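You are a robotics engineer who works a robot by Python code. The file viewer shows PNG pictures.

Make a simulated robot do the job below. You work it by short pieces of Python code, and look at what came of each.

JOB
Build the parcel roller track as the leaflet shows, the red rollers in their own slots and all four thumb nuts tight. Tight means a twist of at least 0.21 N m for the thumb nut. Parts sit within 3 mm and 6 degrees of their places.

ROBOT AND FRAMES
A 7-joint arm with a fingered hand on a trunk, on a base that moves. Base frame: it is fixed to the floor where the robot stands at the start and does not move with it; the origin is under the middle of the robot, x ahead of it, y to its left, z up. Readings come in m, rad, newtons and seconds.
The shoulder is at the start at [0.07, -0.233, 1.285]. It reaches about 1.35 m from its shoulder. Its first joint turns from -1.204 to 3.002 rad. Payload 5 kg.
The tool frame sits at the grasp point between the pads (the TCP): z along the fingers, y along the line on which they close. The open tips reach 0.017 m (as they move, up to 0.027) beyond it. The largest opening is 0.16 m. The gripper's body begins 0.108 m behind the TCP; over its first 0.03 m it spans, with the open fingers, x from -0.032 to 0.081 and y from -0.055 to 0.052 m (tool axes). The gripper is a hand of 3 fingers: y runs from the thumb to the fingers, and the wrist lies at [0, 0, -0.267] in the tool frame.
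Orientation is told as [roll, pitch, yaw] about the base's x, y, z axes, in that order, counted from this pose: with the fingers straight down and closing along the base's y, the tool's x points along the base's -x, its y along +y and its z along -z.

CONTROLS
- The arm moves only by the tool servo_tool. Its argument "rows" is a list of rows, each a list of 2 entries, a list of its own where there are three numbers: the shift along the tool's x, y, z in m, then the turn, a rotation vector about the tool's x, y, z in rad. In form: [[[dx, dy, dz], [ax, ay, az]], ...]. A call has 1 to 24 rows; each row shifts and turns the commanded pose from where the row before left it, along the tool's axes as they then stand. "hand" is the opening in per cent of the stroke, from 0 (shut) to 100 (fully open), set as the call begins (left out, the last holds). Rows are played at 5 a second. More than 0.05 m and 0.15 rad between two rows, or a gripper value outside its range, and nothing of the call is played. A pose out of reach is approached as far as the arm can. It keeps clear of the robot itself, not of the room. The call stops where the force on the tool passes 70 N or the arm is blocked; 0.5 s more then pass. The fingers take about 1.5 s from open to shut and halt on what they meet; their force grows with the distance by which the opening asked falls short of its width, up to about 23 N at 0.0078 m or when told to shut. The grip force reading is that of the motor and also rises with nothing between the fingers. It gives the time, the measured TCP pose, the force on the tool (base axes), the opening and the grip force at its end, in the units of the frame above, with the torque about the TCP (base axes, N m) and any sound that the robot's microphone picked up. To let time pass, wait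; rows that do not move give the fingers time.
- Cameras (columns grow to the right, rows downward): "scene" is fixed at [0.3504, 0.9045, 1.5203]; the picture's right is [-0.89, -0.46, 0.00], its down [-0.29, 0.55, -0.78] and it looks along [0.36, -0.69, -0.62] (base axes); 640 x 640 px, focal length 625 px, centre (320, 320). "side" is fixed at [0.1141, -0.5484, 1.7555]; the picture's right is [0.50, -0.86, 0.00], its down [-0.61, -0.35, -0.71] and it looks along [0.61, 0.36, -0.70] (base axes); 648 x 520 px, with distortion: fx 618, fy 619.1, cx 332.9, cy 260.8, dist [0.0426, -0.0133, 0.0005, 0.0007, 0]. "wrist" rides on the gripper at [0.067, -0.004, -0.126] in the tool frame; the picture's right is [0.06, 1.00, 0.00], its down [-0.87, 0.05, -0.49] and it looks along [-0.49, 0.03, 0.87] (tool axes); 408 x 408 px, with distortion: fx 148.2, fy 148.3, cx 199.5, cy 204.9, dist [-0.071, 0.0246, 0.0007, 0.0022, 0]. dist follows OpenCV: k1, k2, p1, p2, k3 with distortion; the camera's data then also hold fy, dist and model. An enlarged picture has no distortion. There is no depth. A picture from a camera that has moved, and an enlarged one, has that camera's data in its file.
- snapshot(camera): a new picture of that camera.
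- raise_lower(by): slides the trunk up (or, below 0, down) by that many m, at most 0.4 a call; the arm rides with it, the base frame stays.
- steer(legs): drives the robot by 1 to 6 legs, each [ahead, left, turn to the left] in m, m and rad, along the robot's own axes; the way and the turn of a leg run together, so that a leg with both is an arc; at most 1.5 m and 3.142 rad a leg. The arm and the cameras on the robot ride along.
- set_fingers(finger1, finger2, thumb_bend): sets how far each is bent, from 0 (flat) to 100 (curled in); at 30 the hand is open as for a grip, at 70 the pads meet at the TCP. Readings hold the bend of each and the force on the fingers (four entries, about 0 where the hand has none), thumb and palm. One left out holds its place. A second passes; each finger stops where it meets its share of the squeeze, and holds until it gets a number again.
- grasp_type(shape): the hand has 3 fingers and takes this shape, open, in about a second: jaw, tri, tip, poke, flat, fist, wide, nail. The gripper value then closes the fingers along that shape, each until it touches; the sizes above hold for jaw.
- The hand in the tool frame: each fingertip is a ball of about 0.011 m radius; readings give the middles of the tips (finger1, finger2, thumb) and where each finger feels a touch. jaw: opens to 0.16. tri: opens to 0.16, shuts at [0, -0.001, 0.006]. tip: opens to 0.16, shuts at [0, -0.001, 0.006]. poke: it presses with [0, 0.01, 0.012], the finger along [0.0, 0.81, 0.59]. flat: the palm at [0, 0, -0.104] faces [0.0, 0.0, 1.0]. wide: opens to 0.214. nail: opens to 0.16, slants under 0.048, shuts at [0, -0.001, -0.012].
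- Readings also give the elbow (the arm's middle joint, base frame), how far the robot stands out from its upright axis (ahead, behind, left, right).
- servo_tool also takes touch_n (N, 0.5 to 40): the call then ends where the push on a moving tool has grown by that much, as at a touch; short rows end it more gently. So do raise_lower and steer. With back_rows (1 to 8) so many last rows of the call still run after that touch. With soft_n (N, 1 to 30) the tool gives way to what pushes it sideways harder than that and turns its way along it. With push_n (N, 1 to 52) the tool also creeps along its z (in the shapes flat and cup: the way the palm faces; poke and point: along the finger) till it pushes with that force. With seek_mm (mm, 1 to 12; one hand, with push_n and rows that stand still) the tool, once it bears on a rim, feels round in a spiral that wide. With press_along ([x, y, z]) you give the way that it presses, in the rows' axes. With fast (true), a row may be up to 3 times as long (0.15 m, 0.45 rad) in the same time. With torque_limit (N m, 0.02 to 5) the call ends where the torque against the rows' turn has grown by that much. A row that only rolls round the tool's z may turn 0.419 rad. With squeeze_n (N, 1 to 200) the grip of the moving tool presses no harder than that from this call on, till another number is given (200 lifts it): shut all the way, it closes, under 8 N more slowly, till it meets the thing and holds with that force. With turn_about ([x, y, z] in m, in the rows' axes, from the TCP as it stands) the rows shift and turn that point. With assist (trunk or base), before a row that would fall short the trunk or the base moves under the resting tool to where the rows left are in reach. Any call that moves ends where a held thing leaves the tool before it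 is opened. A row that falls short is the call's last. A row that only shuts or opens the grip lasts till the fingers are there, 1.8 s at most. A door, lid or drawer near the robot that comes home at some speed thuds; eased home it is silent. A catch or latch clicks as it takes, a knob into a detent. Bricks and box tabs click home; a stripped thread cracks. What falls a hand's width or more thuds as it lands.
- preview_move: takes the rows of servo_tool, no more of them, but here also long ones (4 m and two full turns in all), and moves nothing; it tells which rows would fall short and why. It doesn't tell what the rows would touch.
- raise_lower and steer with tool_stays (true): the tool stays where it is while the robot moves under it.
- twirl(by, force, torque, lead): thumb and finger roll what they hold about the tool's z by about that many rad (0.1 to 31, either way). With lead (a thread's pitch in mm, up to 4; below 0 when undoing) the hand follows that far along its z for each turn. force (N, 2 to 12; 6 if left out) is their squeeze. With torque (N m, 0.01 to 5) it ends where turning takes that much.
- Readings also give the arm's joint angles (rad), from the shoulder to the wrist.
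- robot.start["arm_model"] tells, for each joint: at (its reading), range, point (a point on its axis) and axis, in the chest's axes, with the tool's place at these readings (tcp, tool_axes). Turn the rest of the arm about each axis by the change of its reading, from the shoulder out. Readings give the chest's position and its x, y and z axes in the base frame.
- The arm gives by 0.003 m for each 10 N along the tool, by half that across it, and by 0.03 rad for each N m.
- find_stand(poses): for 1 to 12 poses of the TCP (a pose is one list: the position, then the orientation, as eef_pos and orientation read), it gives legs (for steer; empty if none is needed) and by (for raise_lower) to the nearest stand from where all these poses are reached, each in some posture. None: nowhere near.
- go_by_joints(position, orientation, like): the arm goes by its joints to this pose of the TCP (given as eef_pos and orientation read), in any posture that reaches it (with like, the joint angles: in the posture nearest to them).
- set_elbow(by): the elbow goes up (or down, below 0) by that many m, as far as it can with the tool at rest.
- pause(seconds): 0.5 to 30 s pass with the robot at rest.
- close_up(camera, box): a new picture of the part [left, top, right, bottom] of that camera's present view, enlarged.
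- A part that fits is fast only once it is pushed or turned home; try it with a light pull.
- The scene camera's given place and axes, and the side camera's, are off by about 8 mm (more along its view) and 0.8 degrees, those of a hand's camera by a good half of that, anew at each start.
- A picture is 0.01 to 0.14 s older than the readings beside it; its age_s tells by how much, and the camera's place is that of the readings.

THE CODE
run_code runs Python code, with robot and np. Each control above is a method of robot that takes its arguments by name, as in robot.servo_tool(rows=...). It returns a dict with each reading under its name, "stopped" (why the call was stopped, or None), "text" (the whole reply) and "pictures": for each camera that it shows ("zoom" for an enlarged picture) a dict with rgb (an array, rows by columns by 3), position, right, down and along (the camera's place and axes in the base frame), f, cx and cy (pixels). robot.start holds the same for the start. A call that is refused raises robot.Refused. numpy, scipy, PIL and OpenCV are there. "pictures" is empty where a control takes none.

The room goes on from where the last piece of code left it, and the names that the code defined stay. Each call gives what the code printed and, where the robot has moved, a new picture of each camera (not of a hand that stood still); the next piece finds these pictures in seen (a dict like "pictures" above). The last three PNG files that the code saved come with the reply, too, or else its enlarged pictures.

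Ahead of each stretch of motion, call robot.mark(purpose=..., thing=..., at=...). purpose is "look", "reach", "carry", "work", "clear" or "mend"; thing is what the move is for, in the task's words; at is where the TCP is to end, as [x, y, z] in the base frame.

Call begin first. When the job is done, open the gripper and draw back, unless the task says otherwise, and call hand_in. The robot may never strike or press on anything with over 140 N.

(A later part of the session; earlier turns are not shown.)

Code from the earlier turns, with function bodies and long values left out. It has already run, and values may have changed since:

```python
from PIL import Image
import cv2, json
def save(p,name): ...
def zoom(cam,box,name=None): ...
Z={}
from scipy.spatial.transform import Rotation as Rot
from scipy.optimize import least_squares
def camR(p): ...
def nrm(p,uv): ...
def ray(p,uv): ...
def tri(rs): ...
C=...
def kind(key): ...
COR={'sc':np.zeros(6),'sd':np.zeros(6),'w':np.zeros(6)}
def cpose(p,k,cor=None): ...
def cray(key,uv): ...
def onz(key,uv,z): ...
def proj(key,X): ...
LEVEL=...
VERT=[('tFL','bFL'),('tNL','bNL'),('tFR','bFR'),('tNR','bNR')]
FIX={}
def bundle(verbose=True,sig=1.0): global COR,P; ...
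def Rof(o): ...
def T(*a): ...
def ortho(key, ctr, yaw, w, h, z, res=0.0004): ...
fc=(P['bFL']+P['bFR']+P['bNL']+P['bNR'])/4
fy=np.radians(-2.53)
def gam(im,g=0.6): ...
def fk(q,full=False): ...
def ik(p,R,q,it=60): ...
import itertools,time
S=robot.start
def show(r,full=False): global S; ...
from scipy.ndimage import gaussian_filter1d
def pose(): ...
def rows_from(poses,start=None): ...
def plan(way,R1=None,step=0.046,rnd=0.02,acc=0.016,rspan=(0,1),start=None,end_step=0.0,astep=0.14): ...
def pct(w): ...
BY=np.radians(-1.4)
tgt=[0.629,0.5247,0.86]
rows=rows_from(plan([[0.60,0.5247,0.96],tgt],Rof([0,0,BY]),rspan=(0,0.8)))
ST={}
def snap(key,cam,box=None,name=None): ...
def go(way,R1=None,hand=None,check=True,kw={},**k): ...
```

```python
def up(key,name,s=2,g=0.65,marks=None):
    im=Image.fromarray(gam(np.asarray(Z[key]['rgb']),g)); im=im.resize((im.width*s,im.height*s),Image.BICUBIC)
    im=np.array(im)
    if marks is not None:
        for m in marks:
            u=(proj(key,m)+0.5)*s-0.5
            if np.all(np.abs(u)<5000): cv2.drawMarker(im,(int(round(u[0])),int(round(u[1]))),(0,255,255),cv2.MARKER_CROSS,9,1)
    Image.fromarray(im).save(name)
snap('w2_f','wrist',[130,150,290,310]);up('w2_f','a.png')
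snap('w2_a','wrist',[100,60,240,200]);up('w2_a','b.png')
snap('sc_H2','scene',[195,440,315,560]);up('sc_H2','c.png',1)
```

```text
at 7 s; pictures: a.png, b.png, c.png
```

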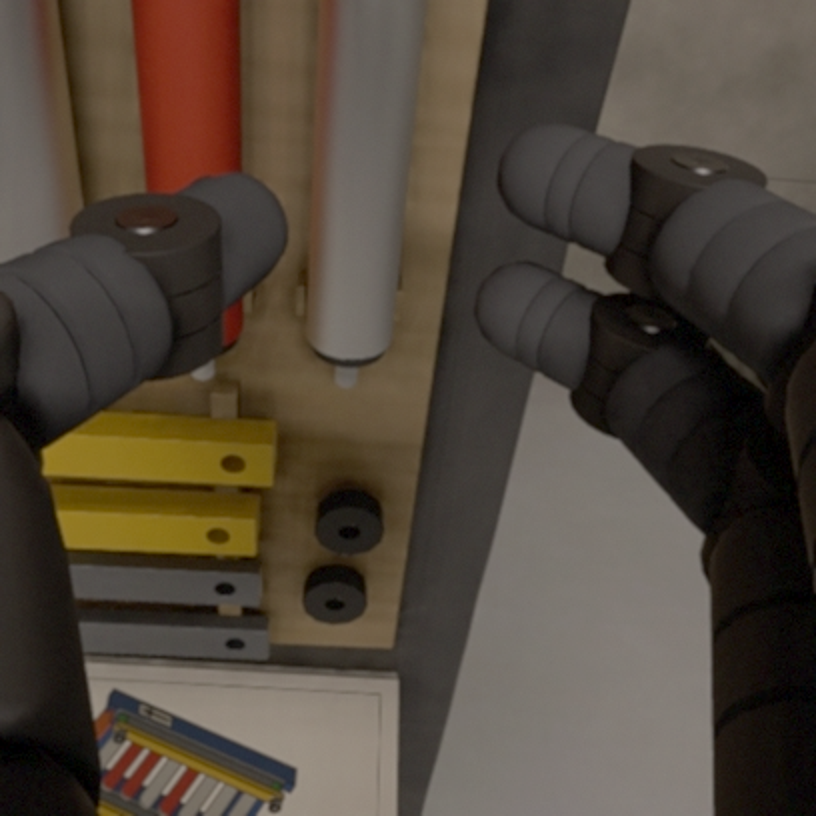

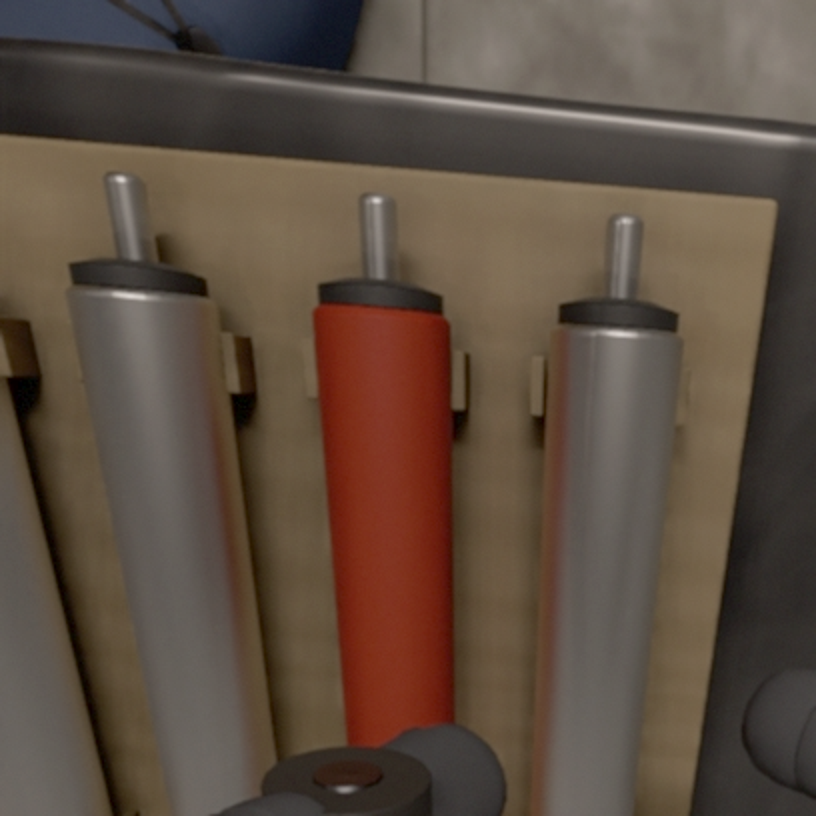

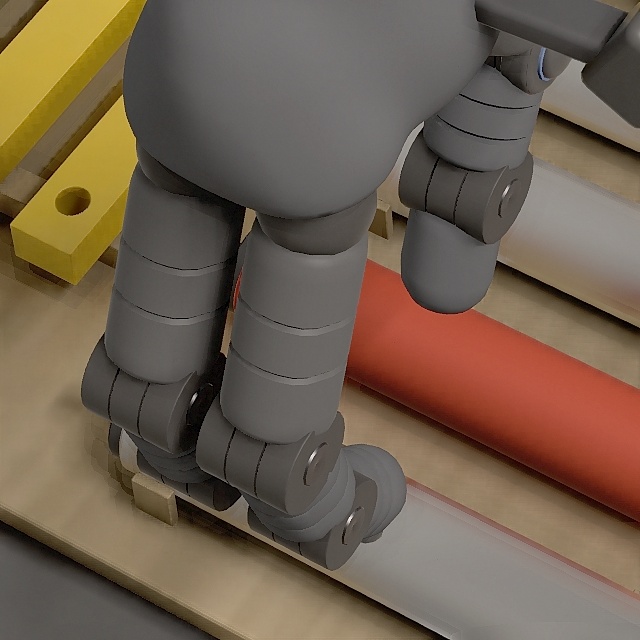

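```python
def h2(u,v,s=2): return ((u+0.5)/s-0.5,(v+0.5)/s-0.5)
def add(n,key,uv): C.setdefault(n,[]).append((key,uv))
def tw(key,t): return np.array(ST[key]['eef_pos'])+Rof(ST[key]['orientation'])@np.array(t)
TIPS=[[0.015,0.0302,0.0068],[-0.015,0.0302,0.0068],[0,-0.0319,0.0047]]
for i,uv in enumerate([(554,178),(525,309),(233,227)]):
    C['tip2_%d'%i]=[('w2_f',h2(*uv))]; FIX['tip2_%d'%i]=(tw('w2_f',TIPS[i]),0.0005)
add('tip2_2','sc_H2',(446,272)); add('tip2_0','sc_H2',(365,490))
for n,uv in dict(y2L=(233,463),y1L=(218,535.5),g2L=(225,588.5),g1L=(235,644),n2=(350,532),n1=(335,604)).items(): add(n,'w2_f',h2(*uv))
for n,uv,uv2 in [('r1n',(402,528),(625,216)),('r2n',(457,433),(378,195)),('r3n',(507,345),(123,174))]:
    C[n]=[('sc_R',uv),('w2_a',h2(*uv2))]
C['bc2']=[('sc_R',(380,627)),('w2_a',h2(777,200))]
LEVEL[7]+=['r1n','r2n','r3n']; LEVEL.append(['bc','bc2'])
for n,uv in dict(y2L=(212.5,291.5),y1L=(197,315),n2=(245,325),n1=(230,351),r1n=(323.5,123),r2n=(268.5,102.5),r3n=(209,81.5)).items(): add(n,'w1_b',uv)
for n,uv in dict(s4=(82,69),s3=(85,114),s2=(179,106),s1=(194,193),r8n=(241,116),r7n=(295,134.5),bc=(73,39)).items(): add(n,'w1_a',uv)
bundle()
def toolpt(key,uv,x):
    o,d=cray(key,uv); p=np.array(ST[key]['eef_pos']); R=Rof(ST[key]['orientation']); o=R.T@(o-p); d=R.T@d; return o+d*(x-o[0])/d[0]
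print(toolpt('w2_f',h2(700,165),0.028),toolpt('w2_f',h2(648,320),-0.002),toolpt('w2_f',h2(146,218),0.014))
for uv,x in [((316,465),0.028),((352,528),0.028),((505,198),0.014)]: print(toolpt('sc_H2',uv,x))
```

```text
cost 48.41774331809288 {'sc': array([-0.0032, -0.0039, -0.0206,  0.006 ,  0.0012, -0.0036]), 'sd': array([ 0.0023,  0.0002,  0.0025, -0.0059, -0.0079,  0.0012]), 'w': array([-0.0088,  0.0023,  0.0014,  0.004 ,  0.0003, -0.0101])}
tFL [ 1.094  -0.1477  0.8556] [2.  1.9 1.2] []
bFL [ 1.094  -0.1477  0.7964] [2.  1.9 1.2] []
tNL [ 0.9027 -0.1399  0.8556] [1.7 1.7 1.1] []
bNL [ 0.9026 -0.14    0.7964] [1.7 1.7 1.2] []
tFR [ 1.0786 -0.5266  0.8556] [2.7 2.7 1.2] [('w0_b', [2.4, -2.1])]
bFR [ 1.0786 -0.5266  0.7964] [2.7 2.7 1.3] []
tNR [ 0.8873 -0.5189  0.8555] [2.4 2.6 1.2] []
bNR [ 0.8872 -0.519   0.7964] [2.4 2.6 1.2] []
g1L [0.8782 0.4729 0.7775] [1.  0.8 1. ] []
g2L [0.8399 0.4699 0.7775] [1.  0.8 1. ] []
y1L [0.7999 0.4698 0.7835] [0.9 0.7 1. ] []
y2L [0.7606 0.4775 0.7834] [0.8 0.7 1. ] []
g1R [0.8695 0.0935 0.7776] [1.3 1.2 1. ] []
g2R [0.8291 0.0907 0.7776] [1.2 1.2 1. ] []
y1R [0.7933 0.0906 0.7835] [1.2 1.2 1. ] []
y2R [0.7516 0.0983 0.7834] [1.1 1.1 1. ] []
n1 [0.8515 0.5181 0.7747] [1.  0.7 1. ] []
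n2 [0.8047 0.5229 0.7748] [0.9 0.7 1. ] []
n3 [0.7046 0.0797 0.7747] [1.1 1.2 1. ] []
n4 [0.587  0.068  0.7748] [1.  1.2 1. ] []
s1 [0.6369 0.1126 0.7793] [1.  1.1 1. ] []
s2 [0.5359 0.1073 0.7793] [1.  1.1 1. ] []
s3 [0.5796 0.0183 0.7794] [1.1 1.2 1. ] []
s4 [0.5316 0.0244 0.7794] [1.1 1.2 1. ] []
pF [0.8891 0.0296 0.8209] [1.4 1.4 1. ] []
pN [0.6977 0.0338 0.8209] [1.2 1.2 1. ] []
bc [ 0.5136 -0.0014  0.7579] [1.1 1.3 1. ] []
r8n [0.5255 0.1599 0.7749] [0.9 1.  0.9] []
r7n [0.5266 0.2119 0.7751] [0.8 0.9 0.9] []
r6n [0.528  0.2634 0.7751] [0.8 0.9 1. ] []
r5n [0.5294 0.315  0.775 ] [0.7 0.8 1. ] []
tip2_0 [0.6136 0.5554 0.8552] [0.5 0.5 0.5] []
tip2_1 [0.6445 0.5553 0.8548] [0.4 0.4 0.5] []
tip2_2 [0.6275 0.4943 0.8559] [0.4 0.5 0.6] []
r1n [0.5334 0.5226 0.7751] [0.6 0.6 0.9] []
r2n [0.5321 0.4711 0.7751] [0.6 0.6 1. ] []
r3n [0.5311 0.419  0.7751] [0.6 0.7 1. ] []
bc2 [0.5262 0.5573 0.7577] [0.6 0.6 1. ] []
[ 0.028   0.0441 -0.0199] [-0.002   0.045  -0.0171] [ 0.014  -0.0411 -0.0224]
[ 0.028   0.0609 -0.0543]
[ 0.028   0.0507 -0.0169]
[ 0.014  -0.0375 -0.0243]
at 7 s; pictures: none, as the robot has not moved
```

```python
print(onz('w2_f',h2(346,385),0.775),onz('sc_R',(36,341),0.775))
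BY=np.radians(-1.35)
def ex(y): return np.array([np.cos(y),np.sin(y),0])
def ey(y): return np.array([-np.sin(y),np.cos(y),0])
ez=np.array([0,0,1.])
c=P['r1n']+0.096*ex(BY); g=c+0.0018*ey(BY); g[2]=0.775+0.0053+0.007; print(g)
robot.mark(purpose='reach',thing='grey roller',at=g.tolist())
go([g+0.03*ez,g+0.012*ez],Rof([0,0,BY]),hand=pct(0.033),step=0.025,acc=0.012,rnd=0.008)
print(S['fingertips'])
snap('w3_f','wrist',[130,130,290,290]);up('w3_f','a.png')
snap('w3_a','wrist',[130,30,290,190]);up('w3_a','b.png',marks=[P['r1n'],P['r2n']])
```

```text
[0.7283 0.5187 0.775 ] [0.7263 0.5192 0.775 ]
[0.6295 0.5221 0.7873]
t 8.4 pos [0.6287, 0.5204, 0.7999] ori [0.0, -0.002, -0.026] F [-0.2, -0.4, -0.6] T [0.01, -0.03, 0.0] w 0.0332 gf 0.1 ff [0.1, 0.0, 0.1, 0.0, 0.1, 0.1] stop None
    joints allow a turn about the tool's z of: [0.873, -5.411]
[[0.0147, 0.0272, 0.0058], [-0.0155, 0.0281, 0.0054], [0.0001, -0.0284, 0.0046]]
at 8 s; pictures: scene, wrist, side, a.png, b.png
```

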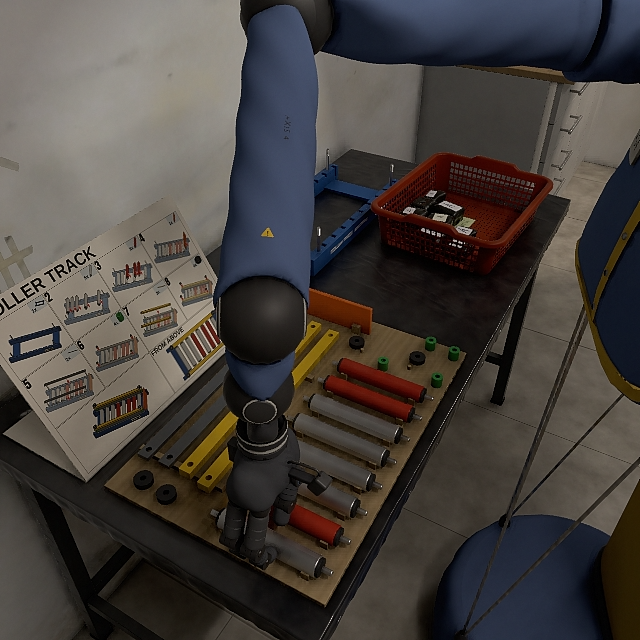

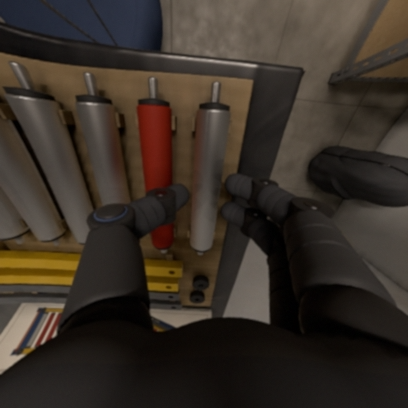

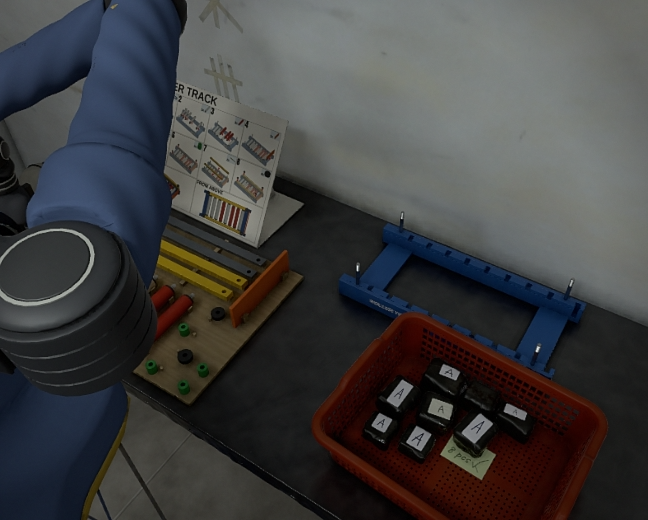

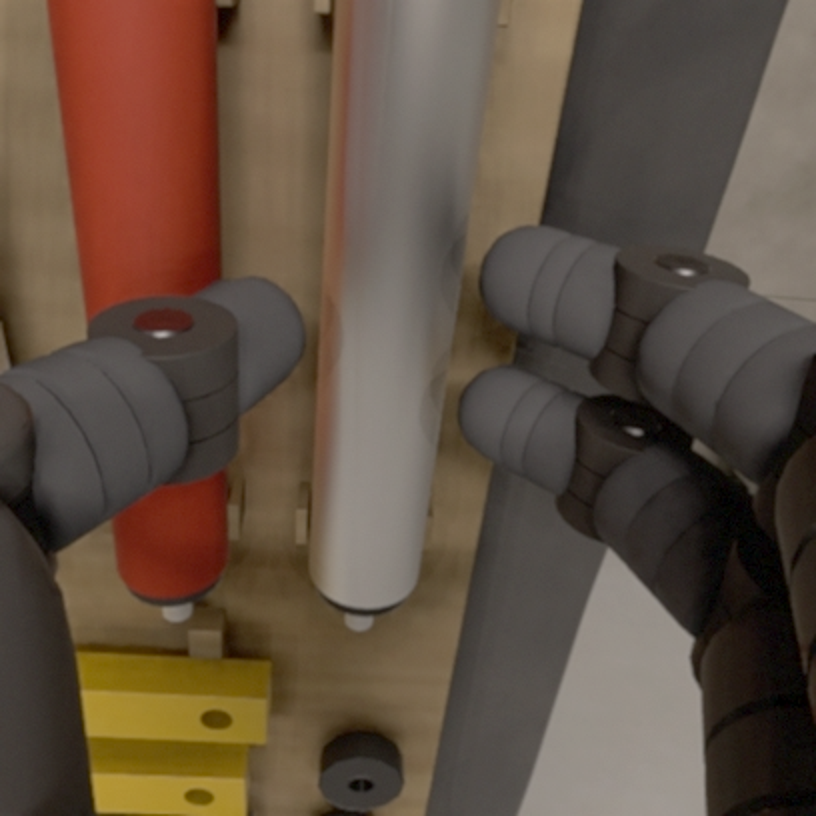

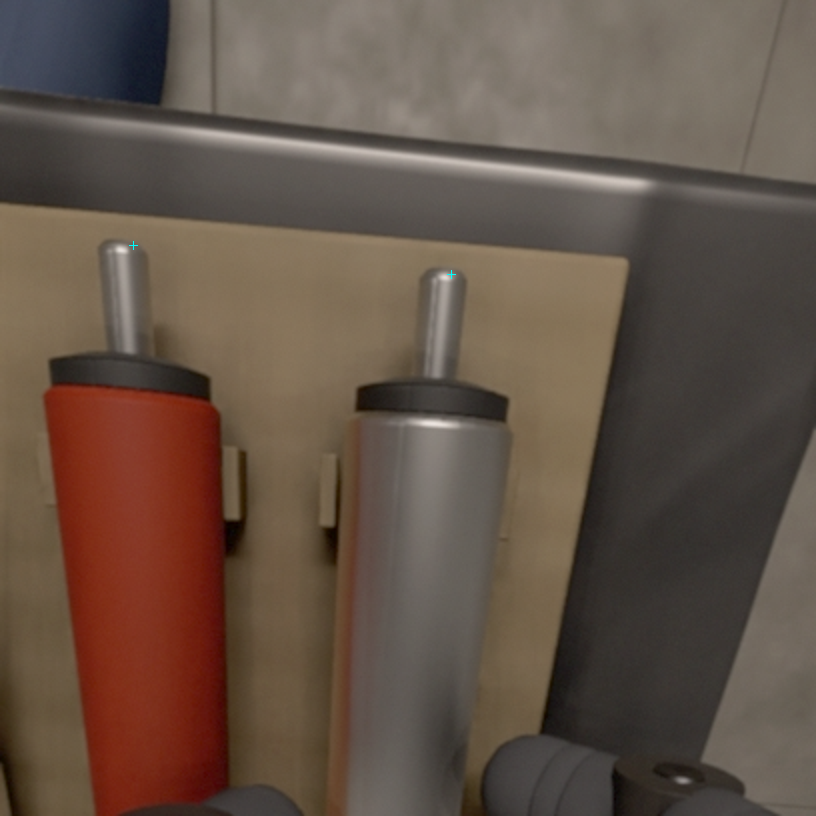

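```python
def intool(key,X): return Rof(ST[key]['orientation']).T@(np.asarray(X)-np.array(ST[key]['eef_pos']))
a=intool('w3_a',onz('w3_a',h2(443,269),0.775)); b=intool('w3_f',onz('w3_f',h2(359,624),0.775)); print(a,b,(a+b)/2,np.linalg.norm(a-b))
for uv,x in [((536,282),0.015),((511,416),-0.015),((251,331),0)]: print(toolpt('w3_f',h2(*uv),x))
```

```text
[ 0.0959 -0.0017  0.0247] [-0.1004 -0.      0.0251] [-0.0022 -0.0009  0.0249] 0.19623834392254116
[0.015  0.0253 0.0057]
[-0.015   0.0257  0.0054]
[ 0.     -0.0293  0.0069]
at 8 s; pictures: none, as the robot has not moved
```

```python
show(robot.servo_tool(rows=[[[0,0.0016,0.005],[0,0,0]],[[0,0,0.004],[0,0,0]],[[0,0,0.0035],[0,0,0]]],touch_n=4))
print(S['fingertips'])
if not S['stopped']:
    show(robot.servo_tool(rows=[[[0,0,0],[0,0,0]]],hand=0,squeeze_n=12),True)
```

```text
t 9.4 pos [0.6275, 0.5222, 0.7864] ori [-0.002, -0.002, -0.026] F [0.0, 1.5, 2.1] T [-0.08, 0.01, 0.0] w 0.0324 gf 0.0 ff [0.0, 0.0, 0.0, 0.1, 2.4, 0.0] stop None
    touch: [-, -, [-0.0002, -0.0386, 0.0084]] | joints allow a turn about the tool's z of: [0.873, -5.411]
[[0.0147, 0.0272, 0.0058], [-0.0155, 0.0281, 0.0054], [-0.0001, -0.0273, 0.0052]]
t 10.3 pos [0.6284, 0.5207, 0.7858] ori [0.0, -0.002, -0.026] F [-1.2, 0.0, 0.6] T [-0.02, 0.03, -0.03] w 0.0249 gf 11.9 ff [3.1, 3.2, 0.0, 0.1, 6.4, 0.1] stop None
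clock: 10.3
eef_pos: [0.6284, 0.5207, 0.7858]
orientation: [0.0, -0.002, -0.026]
ft_force: [-1.2, 0.0, 0.6]
mean force: [-0.06, 0.49, 0.7]
wrist_torque: [-0.02, 0.03, -0.03]
width: 0.0249
gripper_force: 11.9
shape: jaw
bend: [64.0, 64.0, 64.0]
finger forces: [3.1, 3.2, 0.0, 0.1, 6.4, 0.1]
fingertips: [[0.0156, 0.0231, 0.0064], [-0.0151, 0.0227, 0.006], [0.0004, -0.0235, 0.0047]]
touch: [[0.0148, 0.0137, 0.0074], [-0.0149, 0.0133, 0.006], [0.0001, -0.0144, 0.0073]]
joint angles: [1.682, -0.237, -2.047, 1.618, -1.066, 0.082, 2.18]
elbow: [0.7722, 0.1768, 1.3519]
joints allow a turn about the tool's z of: [0.873, -5.411]
trunk travel left (down, up): [-0.702, 0.238]
robot x, y, heading: [0.1726, 0.0601, 0.301]
stands out: [0.694, 0.28, 0.383, 0.317]
chest position: [0.1815, 0.0607, 1.3079]
chest axes: [[0.9541, 0.2995, -0.0046], [-0.2995, 0.9541, 0.0001], [0.0044, 0.0013, 1.0]]
at 10 s; pictures: scene, wrist, side
```

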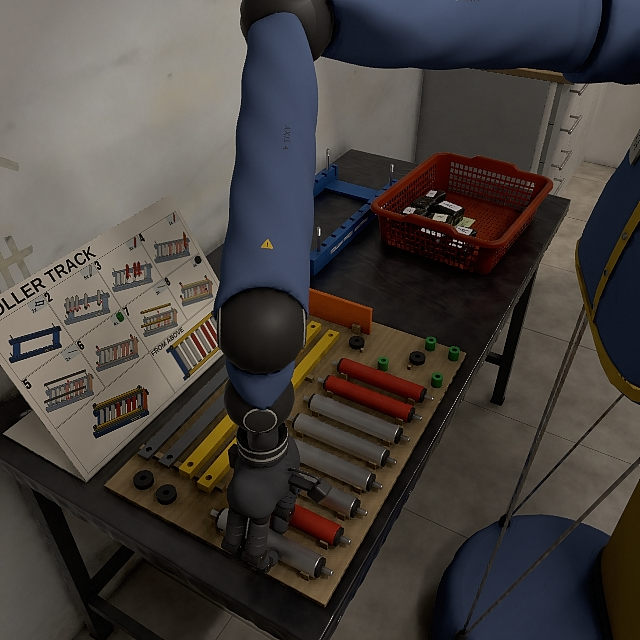

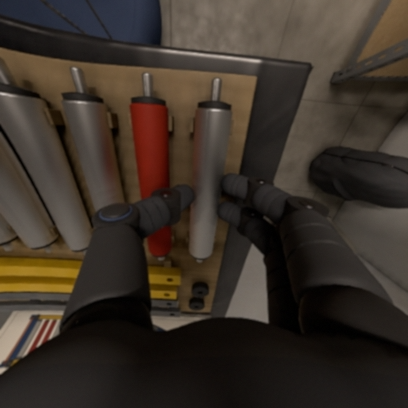

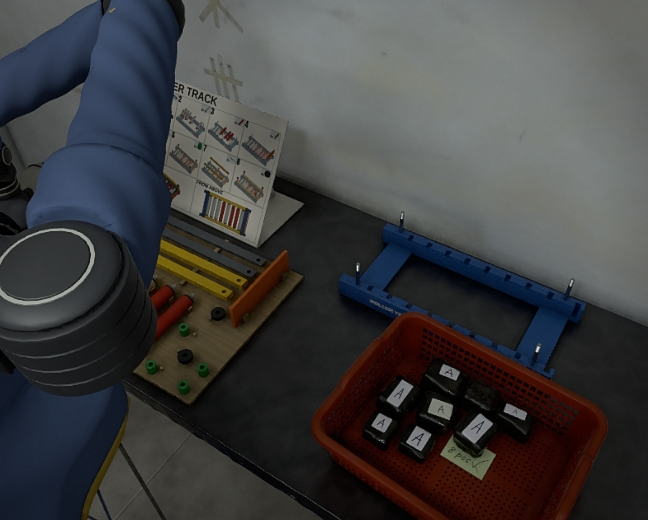

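```python
snap('w4_a','wrist',[140,50,290,200]);snap('w4_f','wrist',[150,190,250,290])
def frame():
    global fc,fy
    fc=(P['bFL']+P['bFR']+P['bNL']+P['bNR'])/4
    v=(P['bFL']+P['bNL']+P['tFL']+P['tNL'])-(P['bFR']+P['bNR']+P['tFR']+P['tNR']); fy=np.arctan2(-v[0],v[1]); sc=np.linalg.norm(v)/4/0.3785
    return sc
sc=frame(); print(fc,np.degrees(fy),sc)
def slot(i): return fc+ey(fy)*(4.5-i)*0.04582*frame()
p=pose()[0]; mid=fc+ey(fy)*0.07; mid[2]=0.91
robot.mark(purpose='carry',thing='grey roller',at=(slot(8)+0.007*ez).tolist())
way=[[p[0],p[1],0.88],[0.70,0.38,0.915],[0.97,-0.08,0.915],mid]
print(len(plan(way,Rof([0,0,fy]),step=0.049,acc=0.014)))
go(way,Rof([0,0,fy]),step=0.049,acc=0.014,rspan=(0.2,0.9))
print(S['text'])
```

```text
[ 0.9906 -0.3333  0.7964] -2.3262832946802554 1.0020686463544555
23
t 15.8 pos [0.9948, -0.2618, 0.9078] ori [0.006, 0.006, -0.033] F [0.7, -0.5, -0.6] T [0.02, -0.01, 0.04] w 0.007 gf 0.1 ff [0.0, 0.1, 0.0, 0.0, 0.0, 0.0] stop stopped in row 23: the held thing left the tool; the commanded pose is now the measured one
    joints allow a turn about the tool's z of: [2.094, -4.014] | stopped in row 23: the held thing left the tool; the commanded pose is now the measured one
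clock: 15.8
eef_pos: [0.9948, -0.2618, 0.9078]
orientation: [0.006, 0.006, -0.033]
ft_force: [0.7, -0.5, -0.6]
wrist_torque: [0.02, -0.01, 0.04]
width: 0.007
gripper_force: 0.1
shape: jaw
bend: [68.0, 68.0, 69.0]
finger forces: [0.0, 0.1, 0.0, 0.0, 0.0, 0.0]
fingertips: [[0.015, 0.0153, 0.0062], [-0.0156, 0.0148, 0.0059], [-0.0002, -0.0142, 0.0051]]
joint angles: [2.004, 1.136, -2.255, 1.799, -1.25, 0.108, 0.958]
elbow: [0.6989, -0.5409, 1.401]
joints allow a turn about the tool's z of: [2.094, -4.014]
trunk travel left (down, up): [-0.704, 0.236]
robot x, y, heading: [0.1726, 0.06, 0.301]
stands out: [0.75, 0.28, 0.28, 0.834]
chest position: [0.1815, 0.0542, 1.3132]
chest axes: [[0.9541, 0.2994, -0.0036], [-0.2994, 0.9541, 0.0058], [0.0052, -0.0044, 1.0]]
stopped in row 23: the held thing left the tool; the commanded pose is now the measured one
at 16 s; pictures: scene, wrist, side, 062_zoom.png, 063_zoom.png
```

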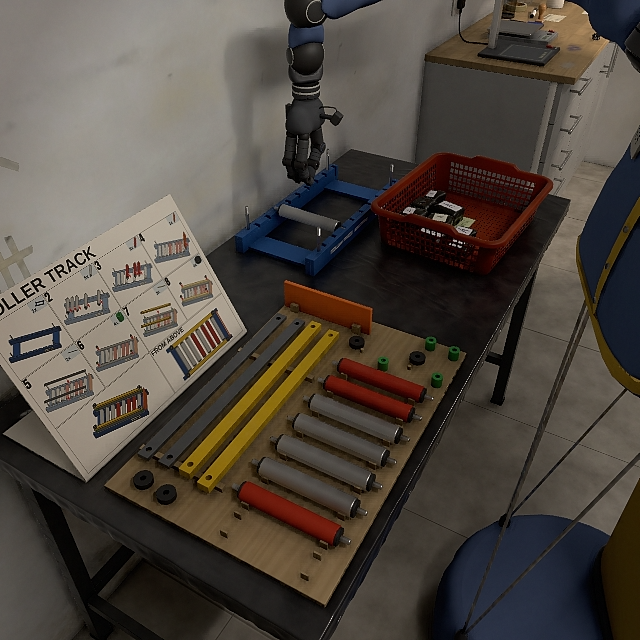

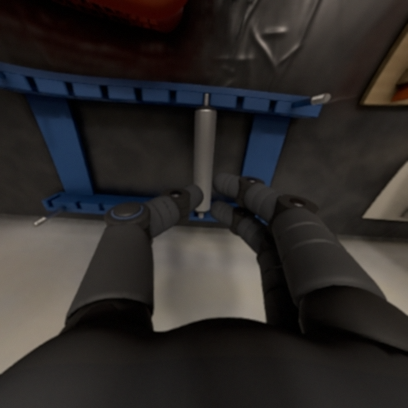

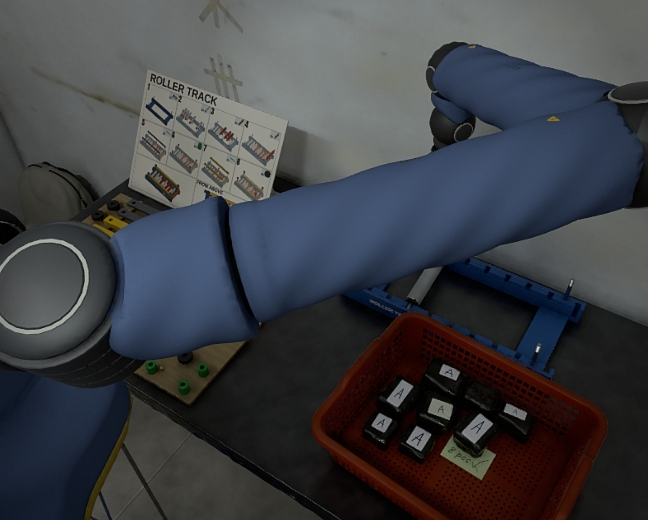

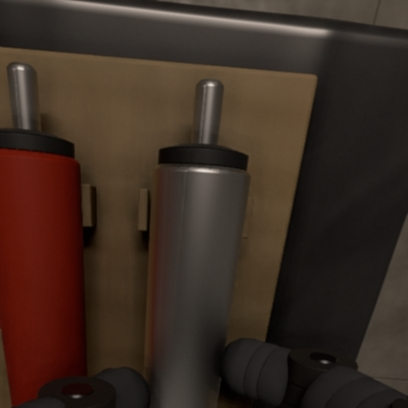

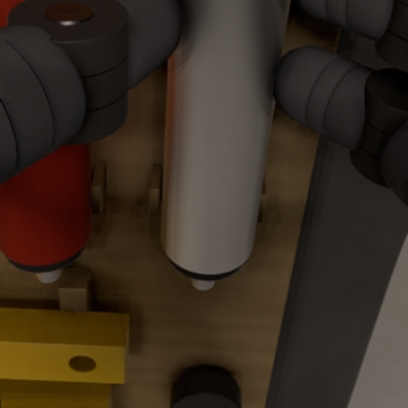

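```python
snap('sc_5','scene',[245,165,352,272]);up('sc_5','a.png',1,marks=[P['tFL'],P['tNL'],P['bFL'],P['bNL']])
snap('w5_a','wrist',[160,60,340,160]);up('w5_a','b.png',marks=[P['tNL'],P['bNL']])
snap('w5_f','wrist',[165,170,245,250]);up('w5_f','c.png')
```

```text
at 16 s; pictures: a.png, b.png, c.png
```

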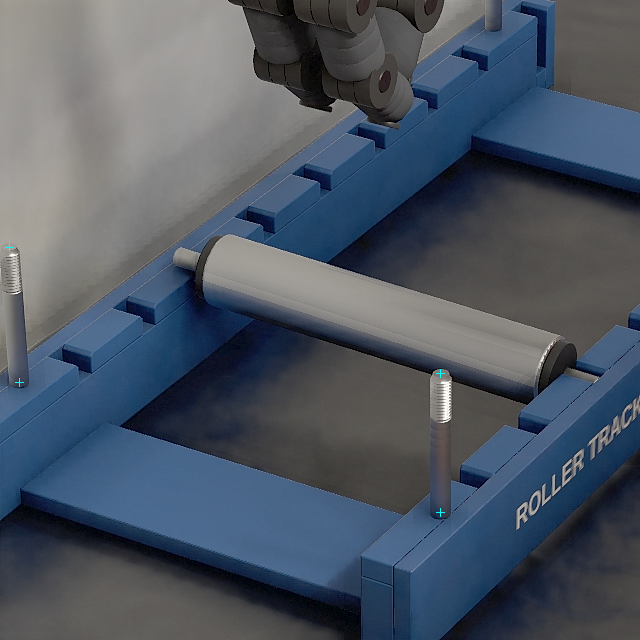

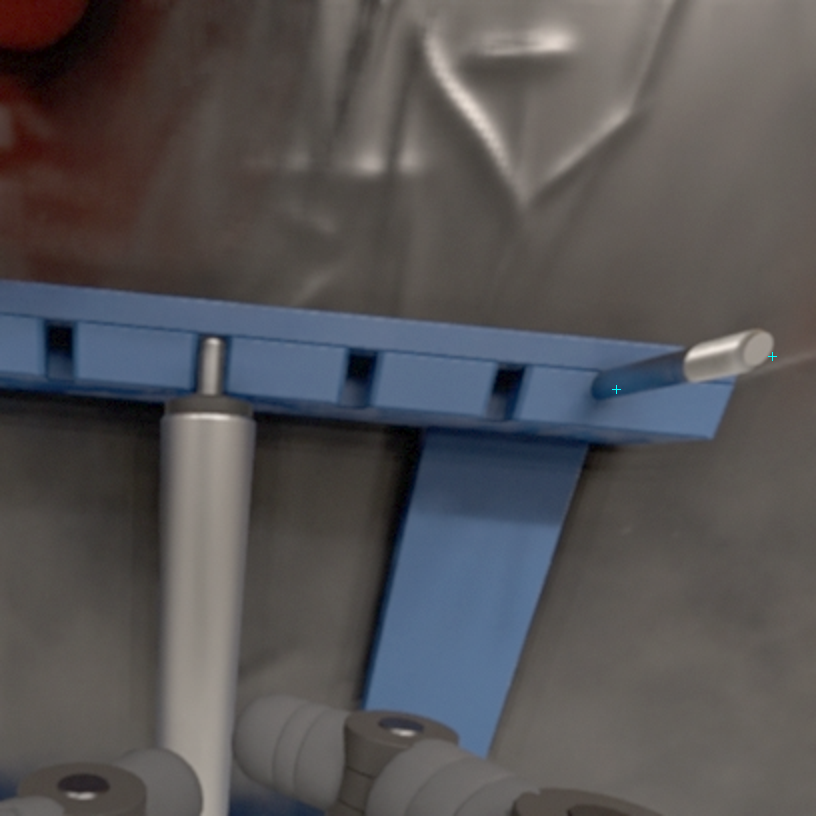

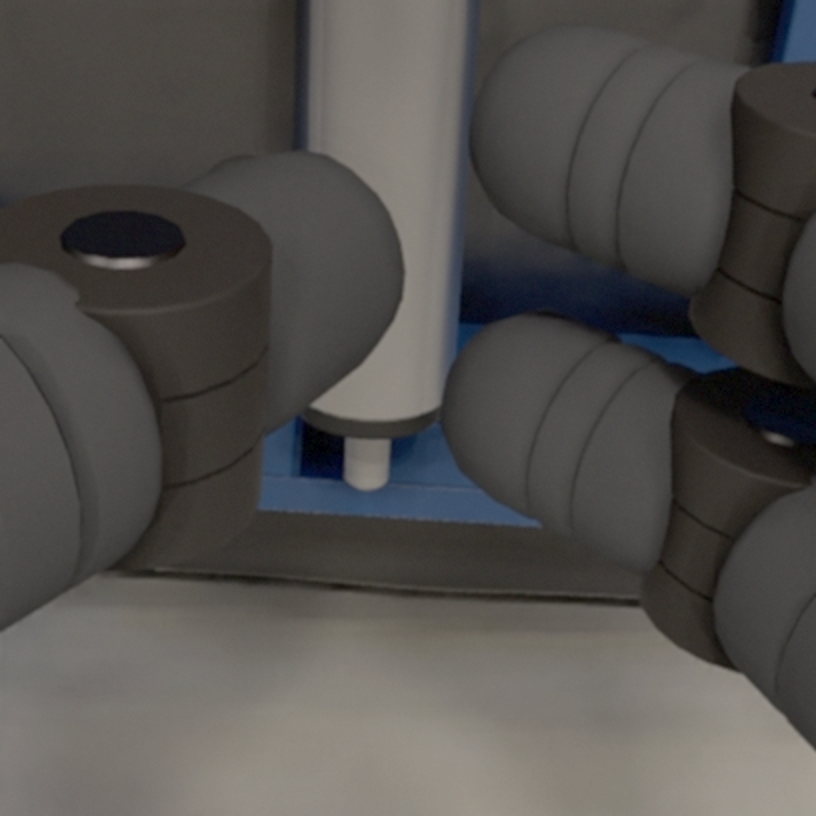

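```python
snap('w5_b','wrist',[20,185,100,245]);up('w5_b','a.png',marks=[P['tFR'],P['bFR']])
snap('w5_c','wrist',[0,55,130,125]);up('w5_c','b.png',marks=[P['tNR'],P['bNR']])
snap('w5_t','wrist',[160,155,260,255]);up('w5_t','c.png',marks=[tw('w5_t',t) for t in S['fingertips']])
```

```text
at 16 s; pictures: a.png, b.png, c.png
```

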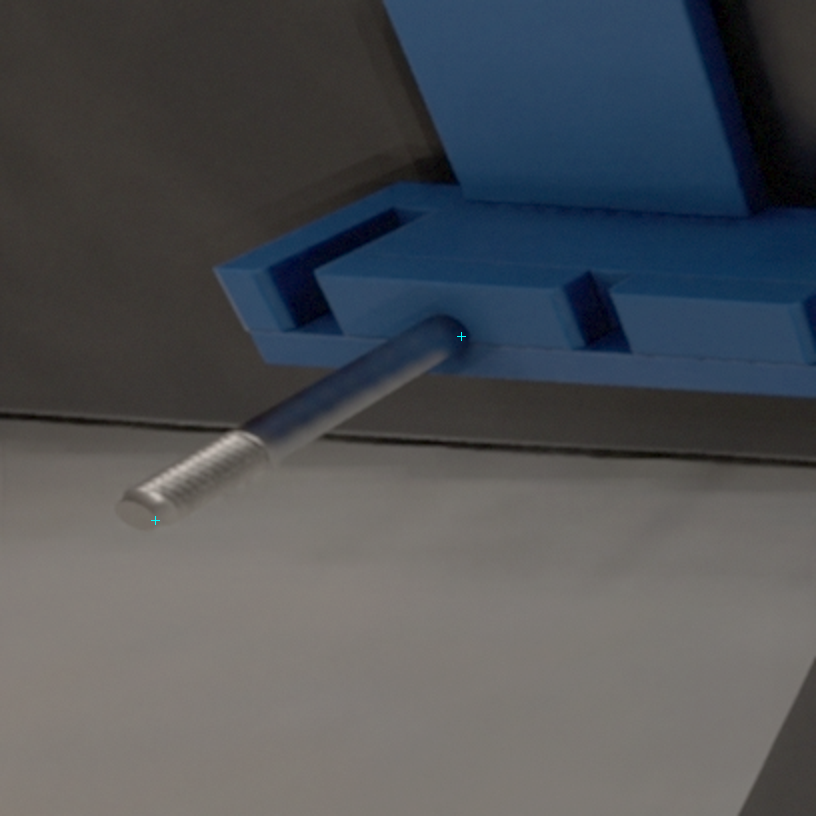

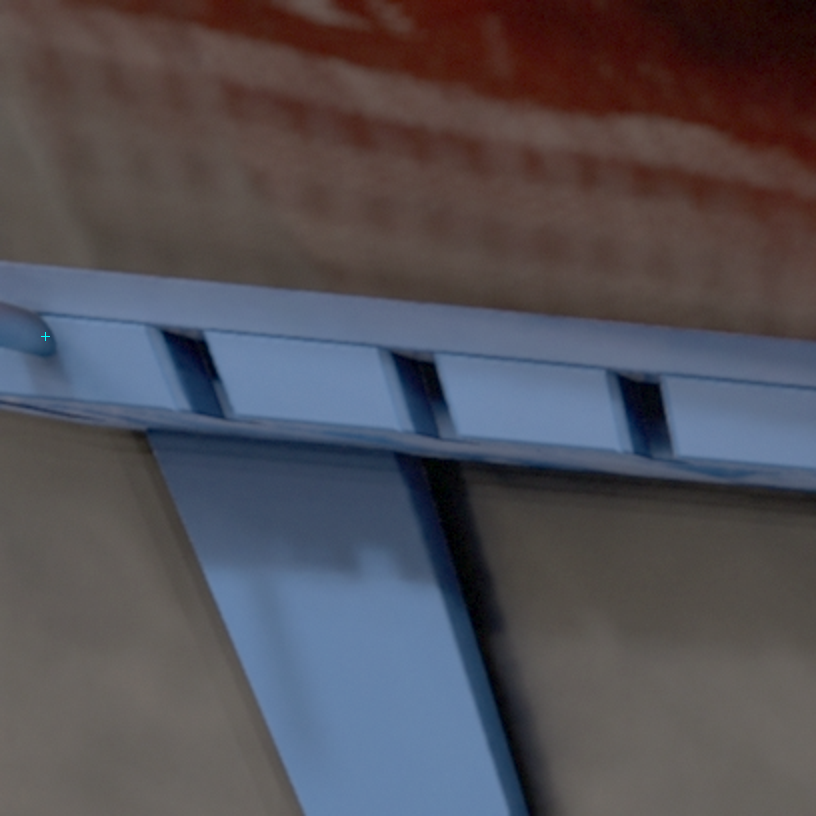

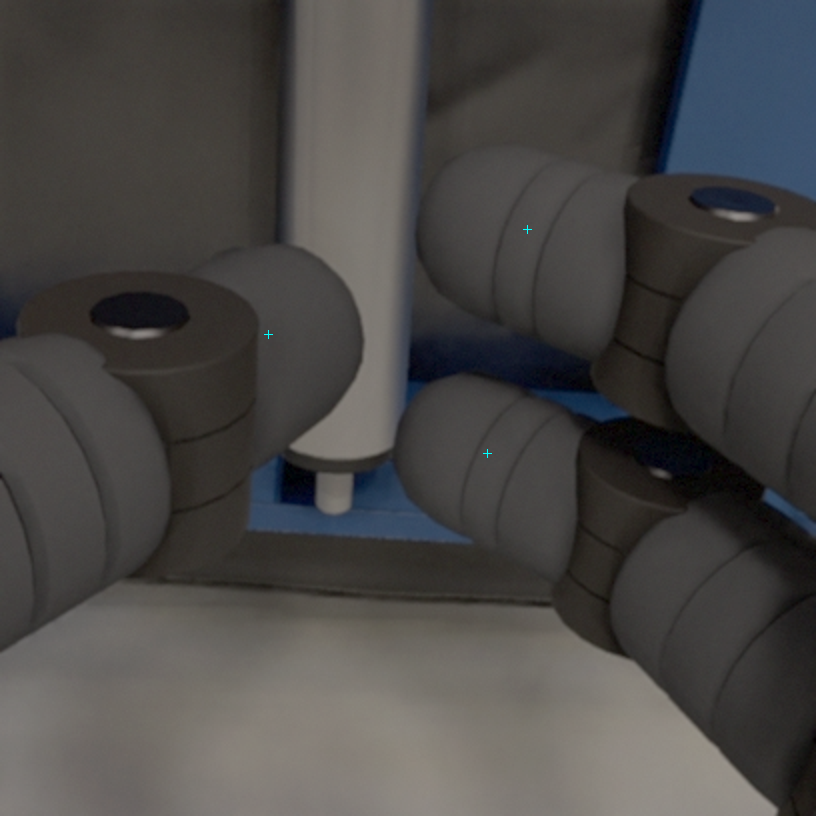

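```python
from scipy.sparse import lil_matrix
for k in ['w0_a','w0_b','w0_c','w0']: ST[k]={a:b for a,b in robot.start.items() if a not in('pictures','text')}
for n in ['tip2_0','tip2_1','tip2_2']: C.pop(n,None); FIX.pop(n,None)
TOBS=[('w2_f',h2(554,178),[0.015,0.0305,0.0063]),('w2_f',h2(525,309),[-0.015,0.0305,0.0063]),('w2_f',h2(233,227),[0,-0.0315,0.0047]),
      ('w3_f',h2(536,282),[0.015,0.0275,0.006]),('w3_f',h2(511,416),[-0.015,0.0275,0.006]),('w3_f',h2(251,331),[0,-0.0284,0.0047]),
      ('sc_H2',(446,272),[0,-0.0315,0.0047]),('sc_H2',(365,490),[0.015,0.0305,0.0063])]
add('tNL','w5_a',h2(758,349));add('bNL','w5_a',h2(604,385));add('tFR','w5_b',h2(140,515));add('bFR','w5_b',h2(448,333));add('bNR','w5_c',h2(35,335))
add('r1n','w3_a',h2(443,270));add('r2n','w3_a',h2(123,242));add('bc2','w3_a',h2(629,259))
for n,uv in dict(y2L=(216,719),y1L=(199,796),n2=(361,785)).items(): add(n,'w3_f',h2(*uv))
add('r1n','w4_a',(210,80.5));add('r2n','w4_a',(21,64));add('bc2','w4_a',(317,75));add('y2L','w4_f',(82,363.5))
NU={}
def sid(key): return ST[key]['clock']
def cpose2(key,cor=None,nu=None):
    o,R=cpose(Z[key],kind(key),cor)
    if kind(key)=='w':
        n=(NU if nu is None else nu).get(sid(key))
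        if n is not None:
            p=np.array(ST[key]['eef_pos']); dR=Rot.from_rotvec(n[3:]).as_matrix(); o=p+n[:3]+dR@(o-p); R=dR@R
    return o,R
def bundle(verbose=True,only=None):
    global COR,P,NU
    names=list(C); idx={n:i for i,n in enumerate(names)}
    X0=np.array([P[n] if n in P else tri([cray(a,uv) for a,uv in C[n]])[0] for n in names])
    keys=sorted({a for n in names for a,_ in C[n]}|{t[0] for t in TOBS}); sids=sorted({sid(k) for k in keys if kind(k)=='w'})
    ki={k:i for i,k in enumerate(keys)}
    O=[(idx[n],ki[a],nrm(Z[a],uv),Z[a]['f'],kind(a)=='w',n,a) for n in names for a,uv in C[n]]
    oi=np.array([o[0] for o in O]); ok=np.array([o[1] for o in O]); on=np.array([o[2][:2] for o in O]); of=np.array([o[3] for o in O]); ow=np.array([o[4] for o in O])
    n0=18+6*len(sids)
    def res(v):
        cor={'sc':v[:6],'sd':v[6:12],'w':v[12:18]}; nu={s:v[18+6*i:24+6*i] for i,s in enumerate(sids)}; X=v[n0:].reshape(-1,3)
        ps=[cpose2(k,cor,nu) for k in keys]; oo=np.array([p[0] for p in ps]); RR=np.array([p[1] for p in ps])
        q=np.einsum('ni,nij->nj',X[oi]-oo[ok],RR[ok]); s=np.where(ow,np.hypot(0.8/of,0.0003/q[:,2]),1/of)
        out=list(((q[:,:2]/q[:,2:]-on)/s[:,None]).ravel())
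        for k,uv,t in TOBS:
            o,R=ps[ki[k]]; n=nu.get(sid(k),np.zeros(6)); x=np.array(ST[k]['eef_pos'])+n[:3]+Rot.from_rotvec(n[3:]).as_matrix()@Rof(ST[k]['orientation'])@np.array(t)
            qq=(x-o)@R; out+=list((qq[:2]/qq[2]-nrm(Z[k],uv)[:2])*qq[2]/(0.0004 if kind(k)=='w' else 0.001))
        for k,s_ in (('sc',1),('sd',1),('w',.6)):
            out+=list(cor[k][:3]/(np.array([.006,.006,.012])*s_))+list(cor[k][3:]/(0.011*s_))
        for s_ in sids: out+=list(nu[s_][:3]/0.0007)+list(nu[s_][3:]/0.0015)
        for g in LEVEL:
            z=X[[idx[n] for n in g],2]; out+=list((z-z.mean())/0.0003)
        for a,b in VERT: out+=list((X[idx[a],:2]-X[idx[b],:2])/0.0003)
        return np.array(out)
    s=least_squares(res,np.r_[COR['sc'],COR['sd'],COR['w'],np.ravel([NU.get(s,np.zeros(6)) for s in sids]),X0.ravel()],loss='soft_l1',f_scale=2,x_scale=0.01,max_nfev=25)
    v=s.x; COR={'sc':v[:6],'sd':v[6:12],'w':v[12:18]}; NU={s_:v[18+6*i:24+6*i] for i,s_ in enumerate(sids)}; P={n:v[n0:].reshape(-1,3)[i] for n,i in idx.items()}
    sd=np.sqrt(np.diag(np.linalg.pinv(s.jac.T@s.jac)))
    if verbose:
        print('cost',round(s.cost,1),len(s.fun)-len(v),COR,'sd w',sd[12:18])
        print({k:np.round(n*1000,1).tolist() for k,n in NU.items()})
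        print('tips',np.round(s.fun[2*len(O):2*len(O)+2*len(TOBS)],1))
        for n in names:
            bad=[(o[6],np.round(s.fun[2*j:2*j+2],1).tolist()) for j,o in enumerate(O) if o[5]==n and np.abs(s.fun[2*j:2*j+2]).max()>2]
            if only is None or n in only or bad: print(n,P[n],np.round(sd[n0+3*idx[n]:n0+3+3*idx[n]]*1000,1),bad)
t0=time.time();bundle();print(time.time()-t0);print(frame(),fc,np.degrees(fy))
```

```text
cost 50.9 184 {'sc': array([-0.003 , -0.0049, -0.0213,  0.0056,  0.0023, -0.0029]), 'sd': array([ 0.0021, -0.0012, -0.0004, -0.0076, -0.0074,  0.0031]), 'w': array([-0.0081,  0.0025,  0.0005,  0.0046,  0.0001, -0.0071])} sd w [0.0003 0.0003 0.0009 0.0015 0.0015 0.0013]
{0.0: [-0.4, 0.2, -0.2, 1.7, 0.1, 0.0], 3.3: [-0.0, -0.3, 0.7, -0.8, -1.3, 0.1], 6.6: [-0.1, -1.1, -0.0, -0.3, -0.2, 0.2], 8.4: [-0.3, 0.2, -0.7, 0.1, 0.6, -0.5], 10.3: [1.0, 0.4, -0.3, 0.1, -0.1, 0.3], 15.8: [-0.1, 0.4, 0.4, 0.1, 0.8, -0.6]}
tips [-1.9 -1.  -1.3 -1.  -0.8  1.1  2.8 -0.2  1.9 -1.2 -0.1  2.5 -0.1 -1.4 -1.6  0.4]
tFL [ 1.0928 -0.1492  0.8558] [1.  0.9 1. ] []
bFL [ 1.0928 -0.1492  0.7966] [1.  0.9 1. ] []
tNL [ 0.9013 -0.1412  0.8559] [0.8 0.8 1. ] []
bNL [ 0.9013 -0.1413  0.7966] [0.8 0.8 1. ] []
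tFR [ 1.0769 -0.5285  0.8557] [1.1 1.2 1. ] []
bFR [ 1.0769 -0.5285  0.7966] [1.1 1.2 1.1] []
tNR [ 0.8855 -0.5204  0.8558] [1.  1.1 1. ] []
bNR [ 0.8855 -0.5204  0.7965] [1.  1.1 1. ] []
g1L [0.8775 0.4721 0.7783] [0.9 0.6 1. ] []
g2L [0.8391 0.4692 0.7783] [0.8 0.6 1. ] []
y1L [0.7991 0.4693 0.7843] [0.8 0.6 0.9] []
y2L [0.7598 0.4769 0.7843] [0.8 0.5 0.9] []
g1R [0.8682 0.0926 0.7783] [0.8 0.7 1. ] []
g2R [0.8279 0.0899 0.7783] [0.7 0.7 0.9] []
y1R [0.792  0.0898 0.7843] [0.7 0.7 0.9] []
y2R [0.7503 0.0977 0.7843] [0.7 0.7 0.9] []
n1 [0.8508 0.5174 0.7756] [0.9 0.6 1. ] []
n2 [0.804  0.5223 0.7758] [0.8 0.6 1. ] []
n3 [0.7033 0.0792 0.7756] [0.7 0.7 0.9] []
n4 [0.5856 0.0677 0.7757] [0.7 0.7 0.9] []
s1 [0.6356 0.1123 0.7802] [0.7 0.7 1. ] [('w1_a', [-1.0, 2.3])]
s2 [0.5345 0.1071 0.7803] [0.7 0.7 1. ] []
s3 [0.5781 0.0179 0.7803] [0.7 0.8 1. ] []
s4 [0.5301 0.0241 0.7804] [0.7 0.8 1. ] []
pF [0.8878 0.0286 0.8216] [0.8 0.7 1. ] []
pN [0.6964 0.0332 0.8216] [0.7 0.7 0.9] []
bc [ 0.5121 -0.0017  0.7588] [0.7 0.8 1. ] []
r8n [0.5242 0.16   0.7761] [0.7 0.7 1. ] []
r7n [0.5254 0.2119 0.7762] [0.6 0.7 1. ] []
r6n [0.5269 0.2635 0.7762] [0.7 0.7 1. ] []
r5n [0.5282 0.3151 0.7762] [0.7 0.7 1. ] []
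r1n [0.5327 0.5224 0.7763] [0.6 0.5 1. ] []
r2n [0.5313 0.471  0.7763] [0.6 0.5 1. ] []
r3n [0.5303 0.419  0.7763] [0.6 0.6 1. ] []
bc2 [0.5258 0.557  0.7585] [0.6 0.5 1. ] []
6.621464014053345
1.0027730004753135 [ 0.9891 -0.3349  0.7966] -2.3925449882317698
at 16 s; pictures: none, as the robot has not moved
```

```python
s3=slot(3); print(s3, onz('w5_a',h2(212,340),0.792), onz('w5_f',h2(366,482),0.8006))
a=s3+0.003*ey(fy); a[2]=0.801
b=s3-0.0065*ey(fy); b[2]=0.801
robot.mark(purpose='mend',thing='grey roller',at=b.tolist())
go([a+0.04*ez,a],Rof([0,0,fy]),hand=pct(0.044),step=0.025,acc=0.01,rnd=0.008,rspan=(0,0.6))
print(S['fingertips'])
snap('w6_a','wrist',[140,20,290,170]);up('w6_a','a.png')
snap('w6_f','wrist',[140,170,270,300]);up('w6_f','b.png')
```

```text
[ 0.992  -0.266   0.7966] [ 0.8939 -0.2626  0.792 ] [ 1.0878 -0.2627  0.8006]
t 18.0 pos [0.9931, -0.2617, 0.8001] ori [0.001, -0.003, -0.041] F [0.5, 0.1, 0.9] T [0.0, 0.0, -0.03] w 0.0434 gf 0.1 ff [0.0, 0.0, 0.0, 0.0, 0.1, 0.0] stop None
    joints allow a turn about the tool's z of: [2.094, -4.014]
[[0.0151, 0.0328, 0.0054], [-0.0149, 0.0315, 0.0059], [0.0, -0.034, 0.0056]]
at 18 s; pictures: scene, wrist, side, a.png, b.png
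```

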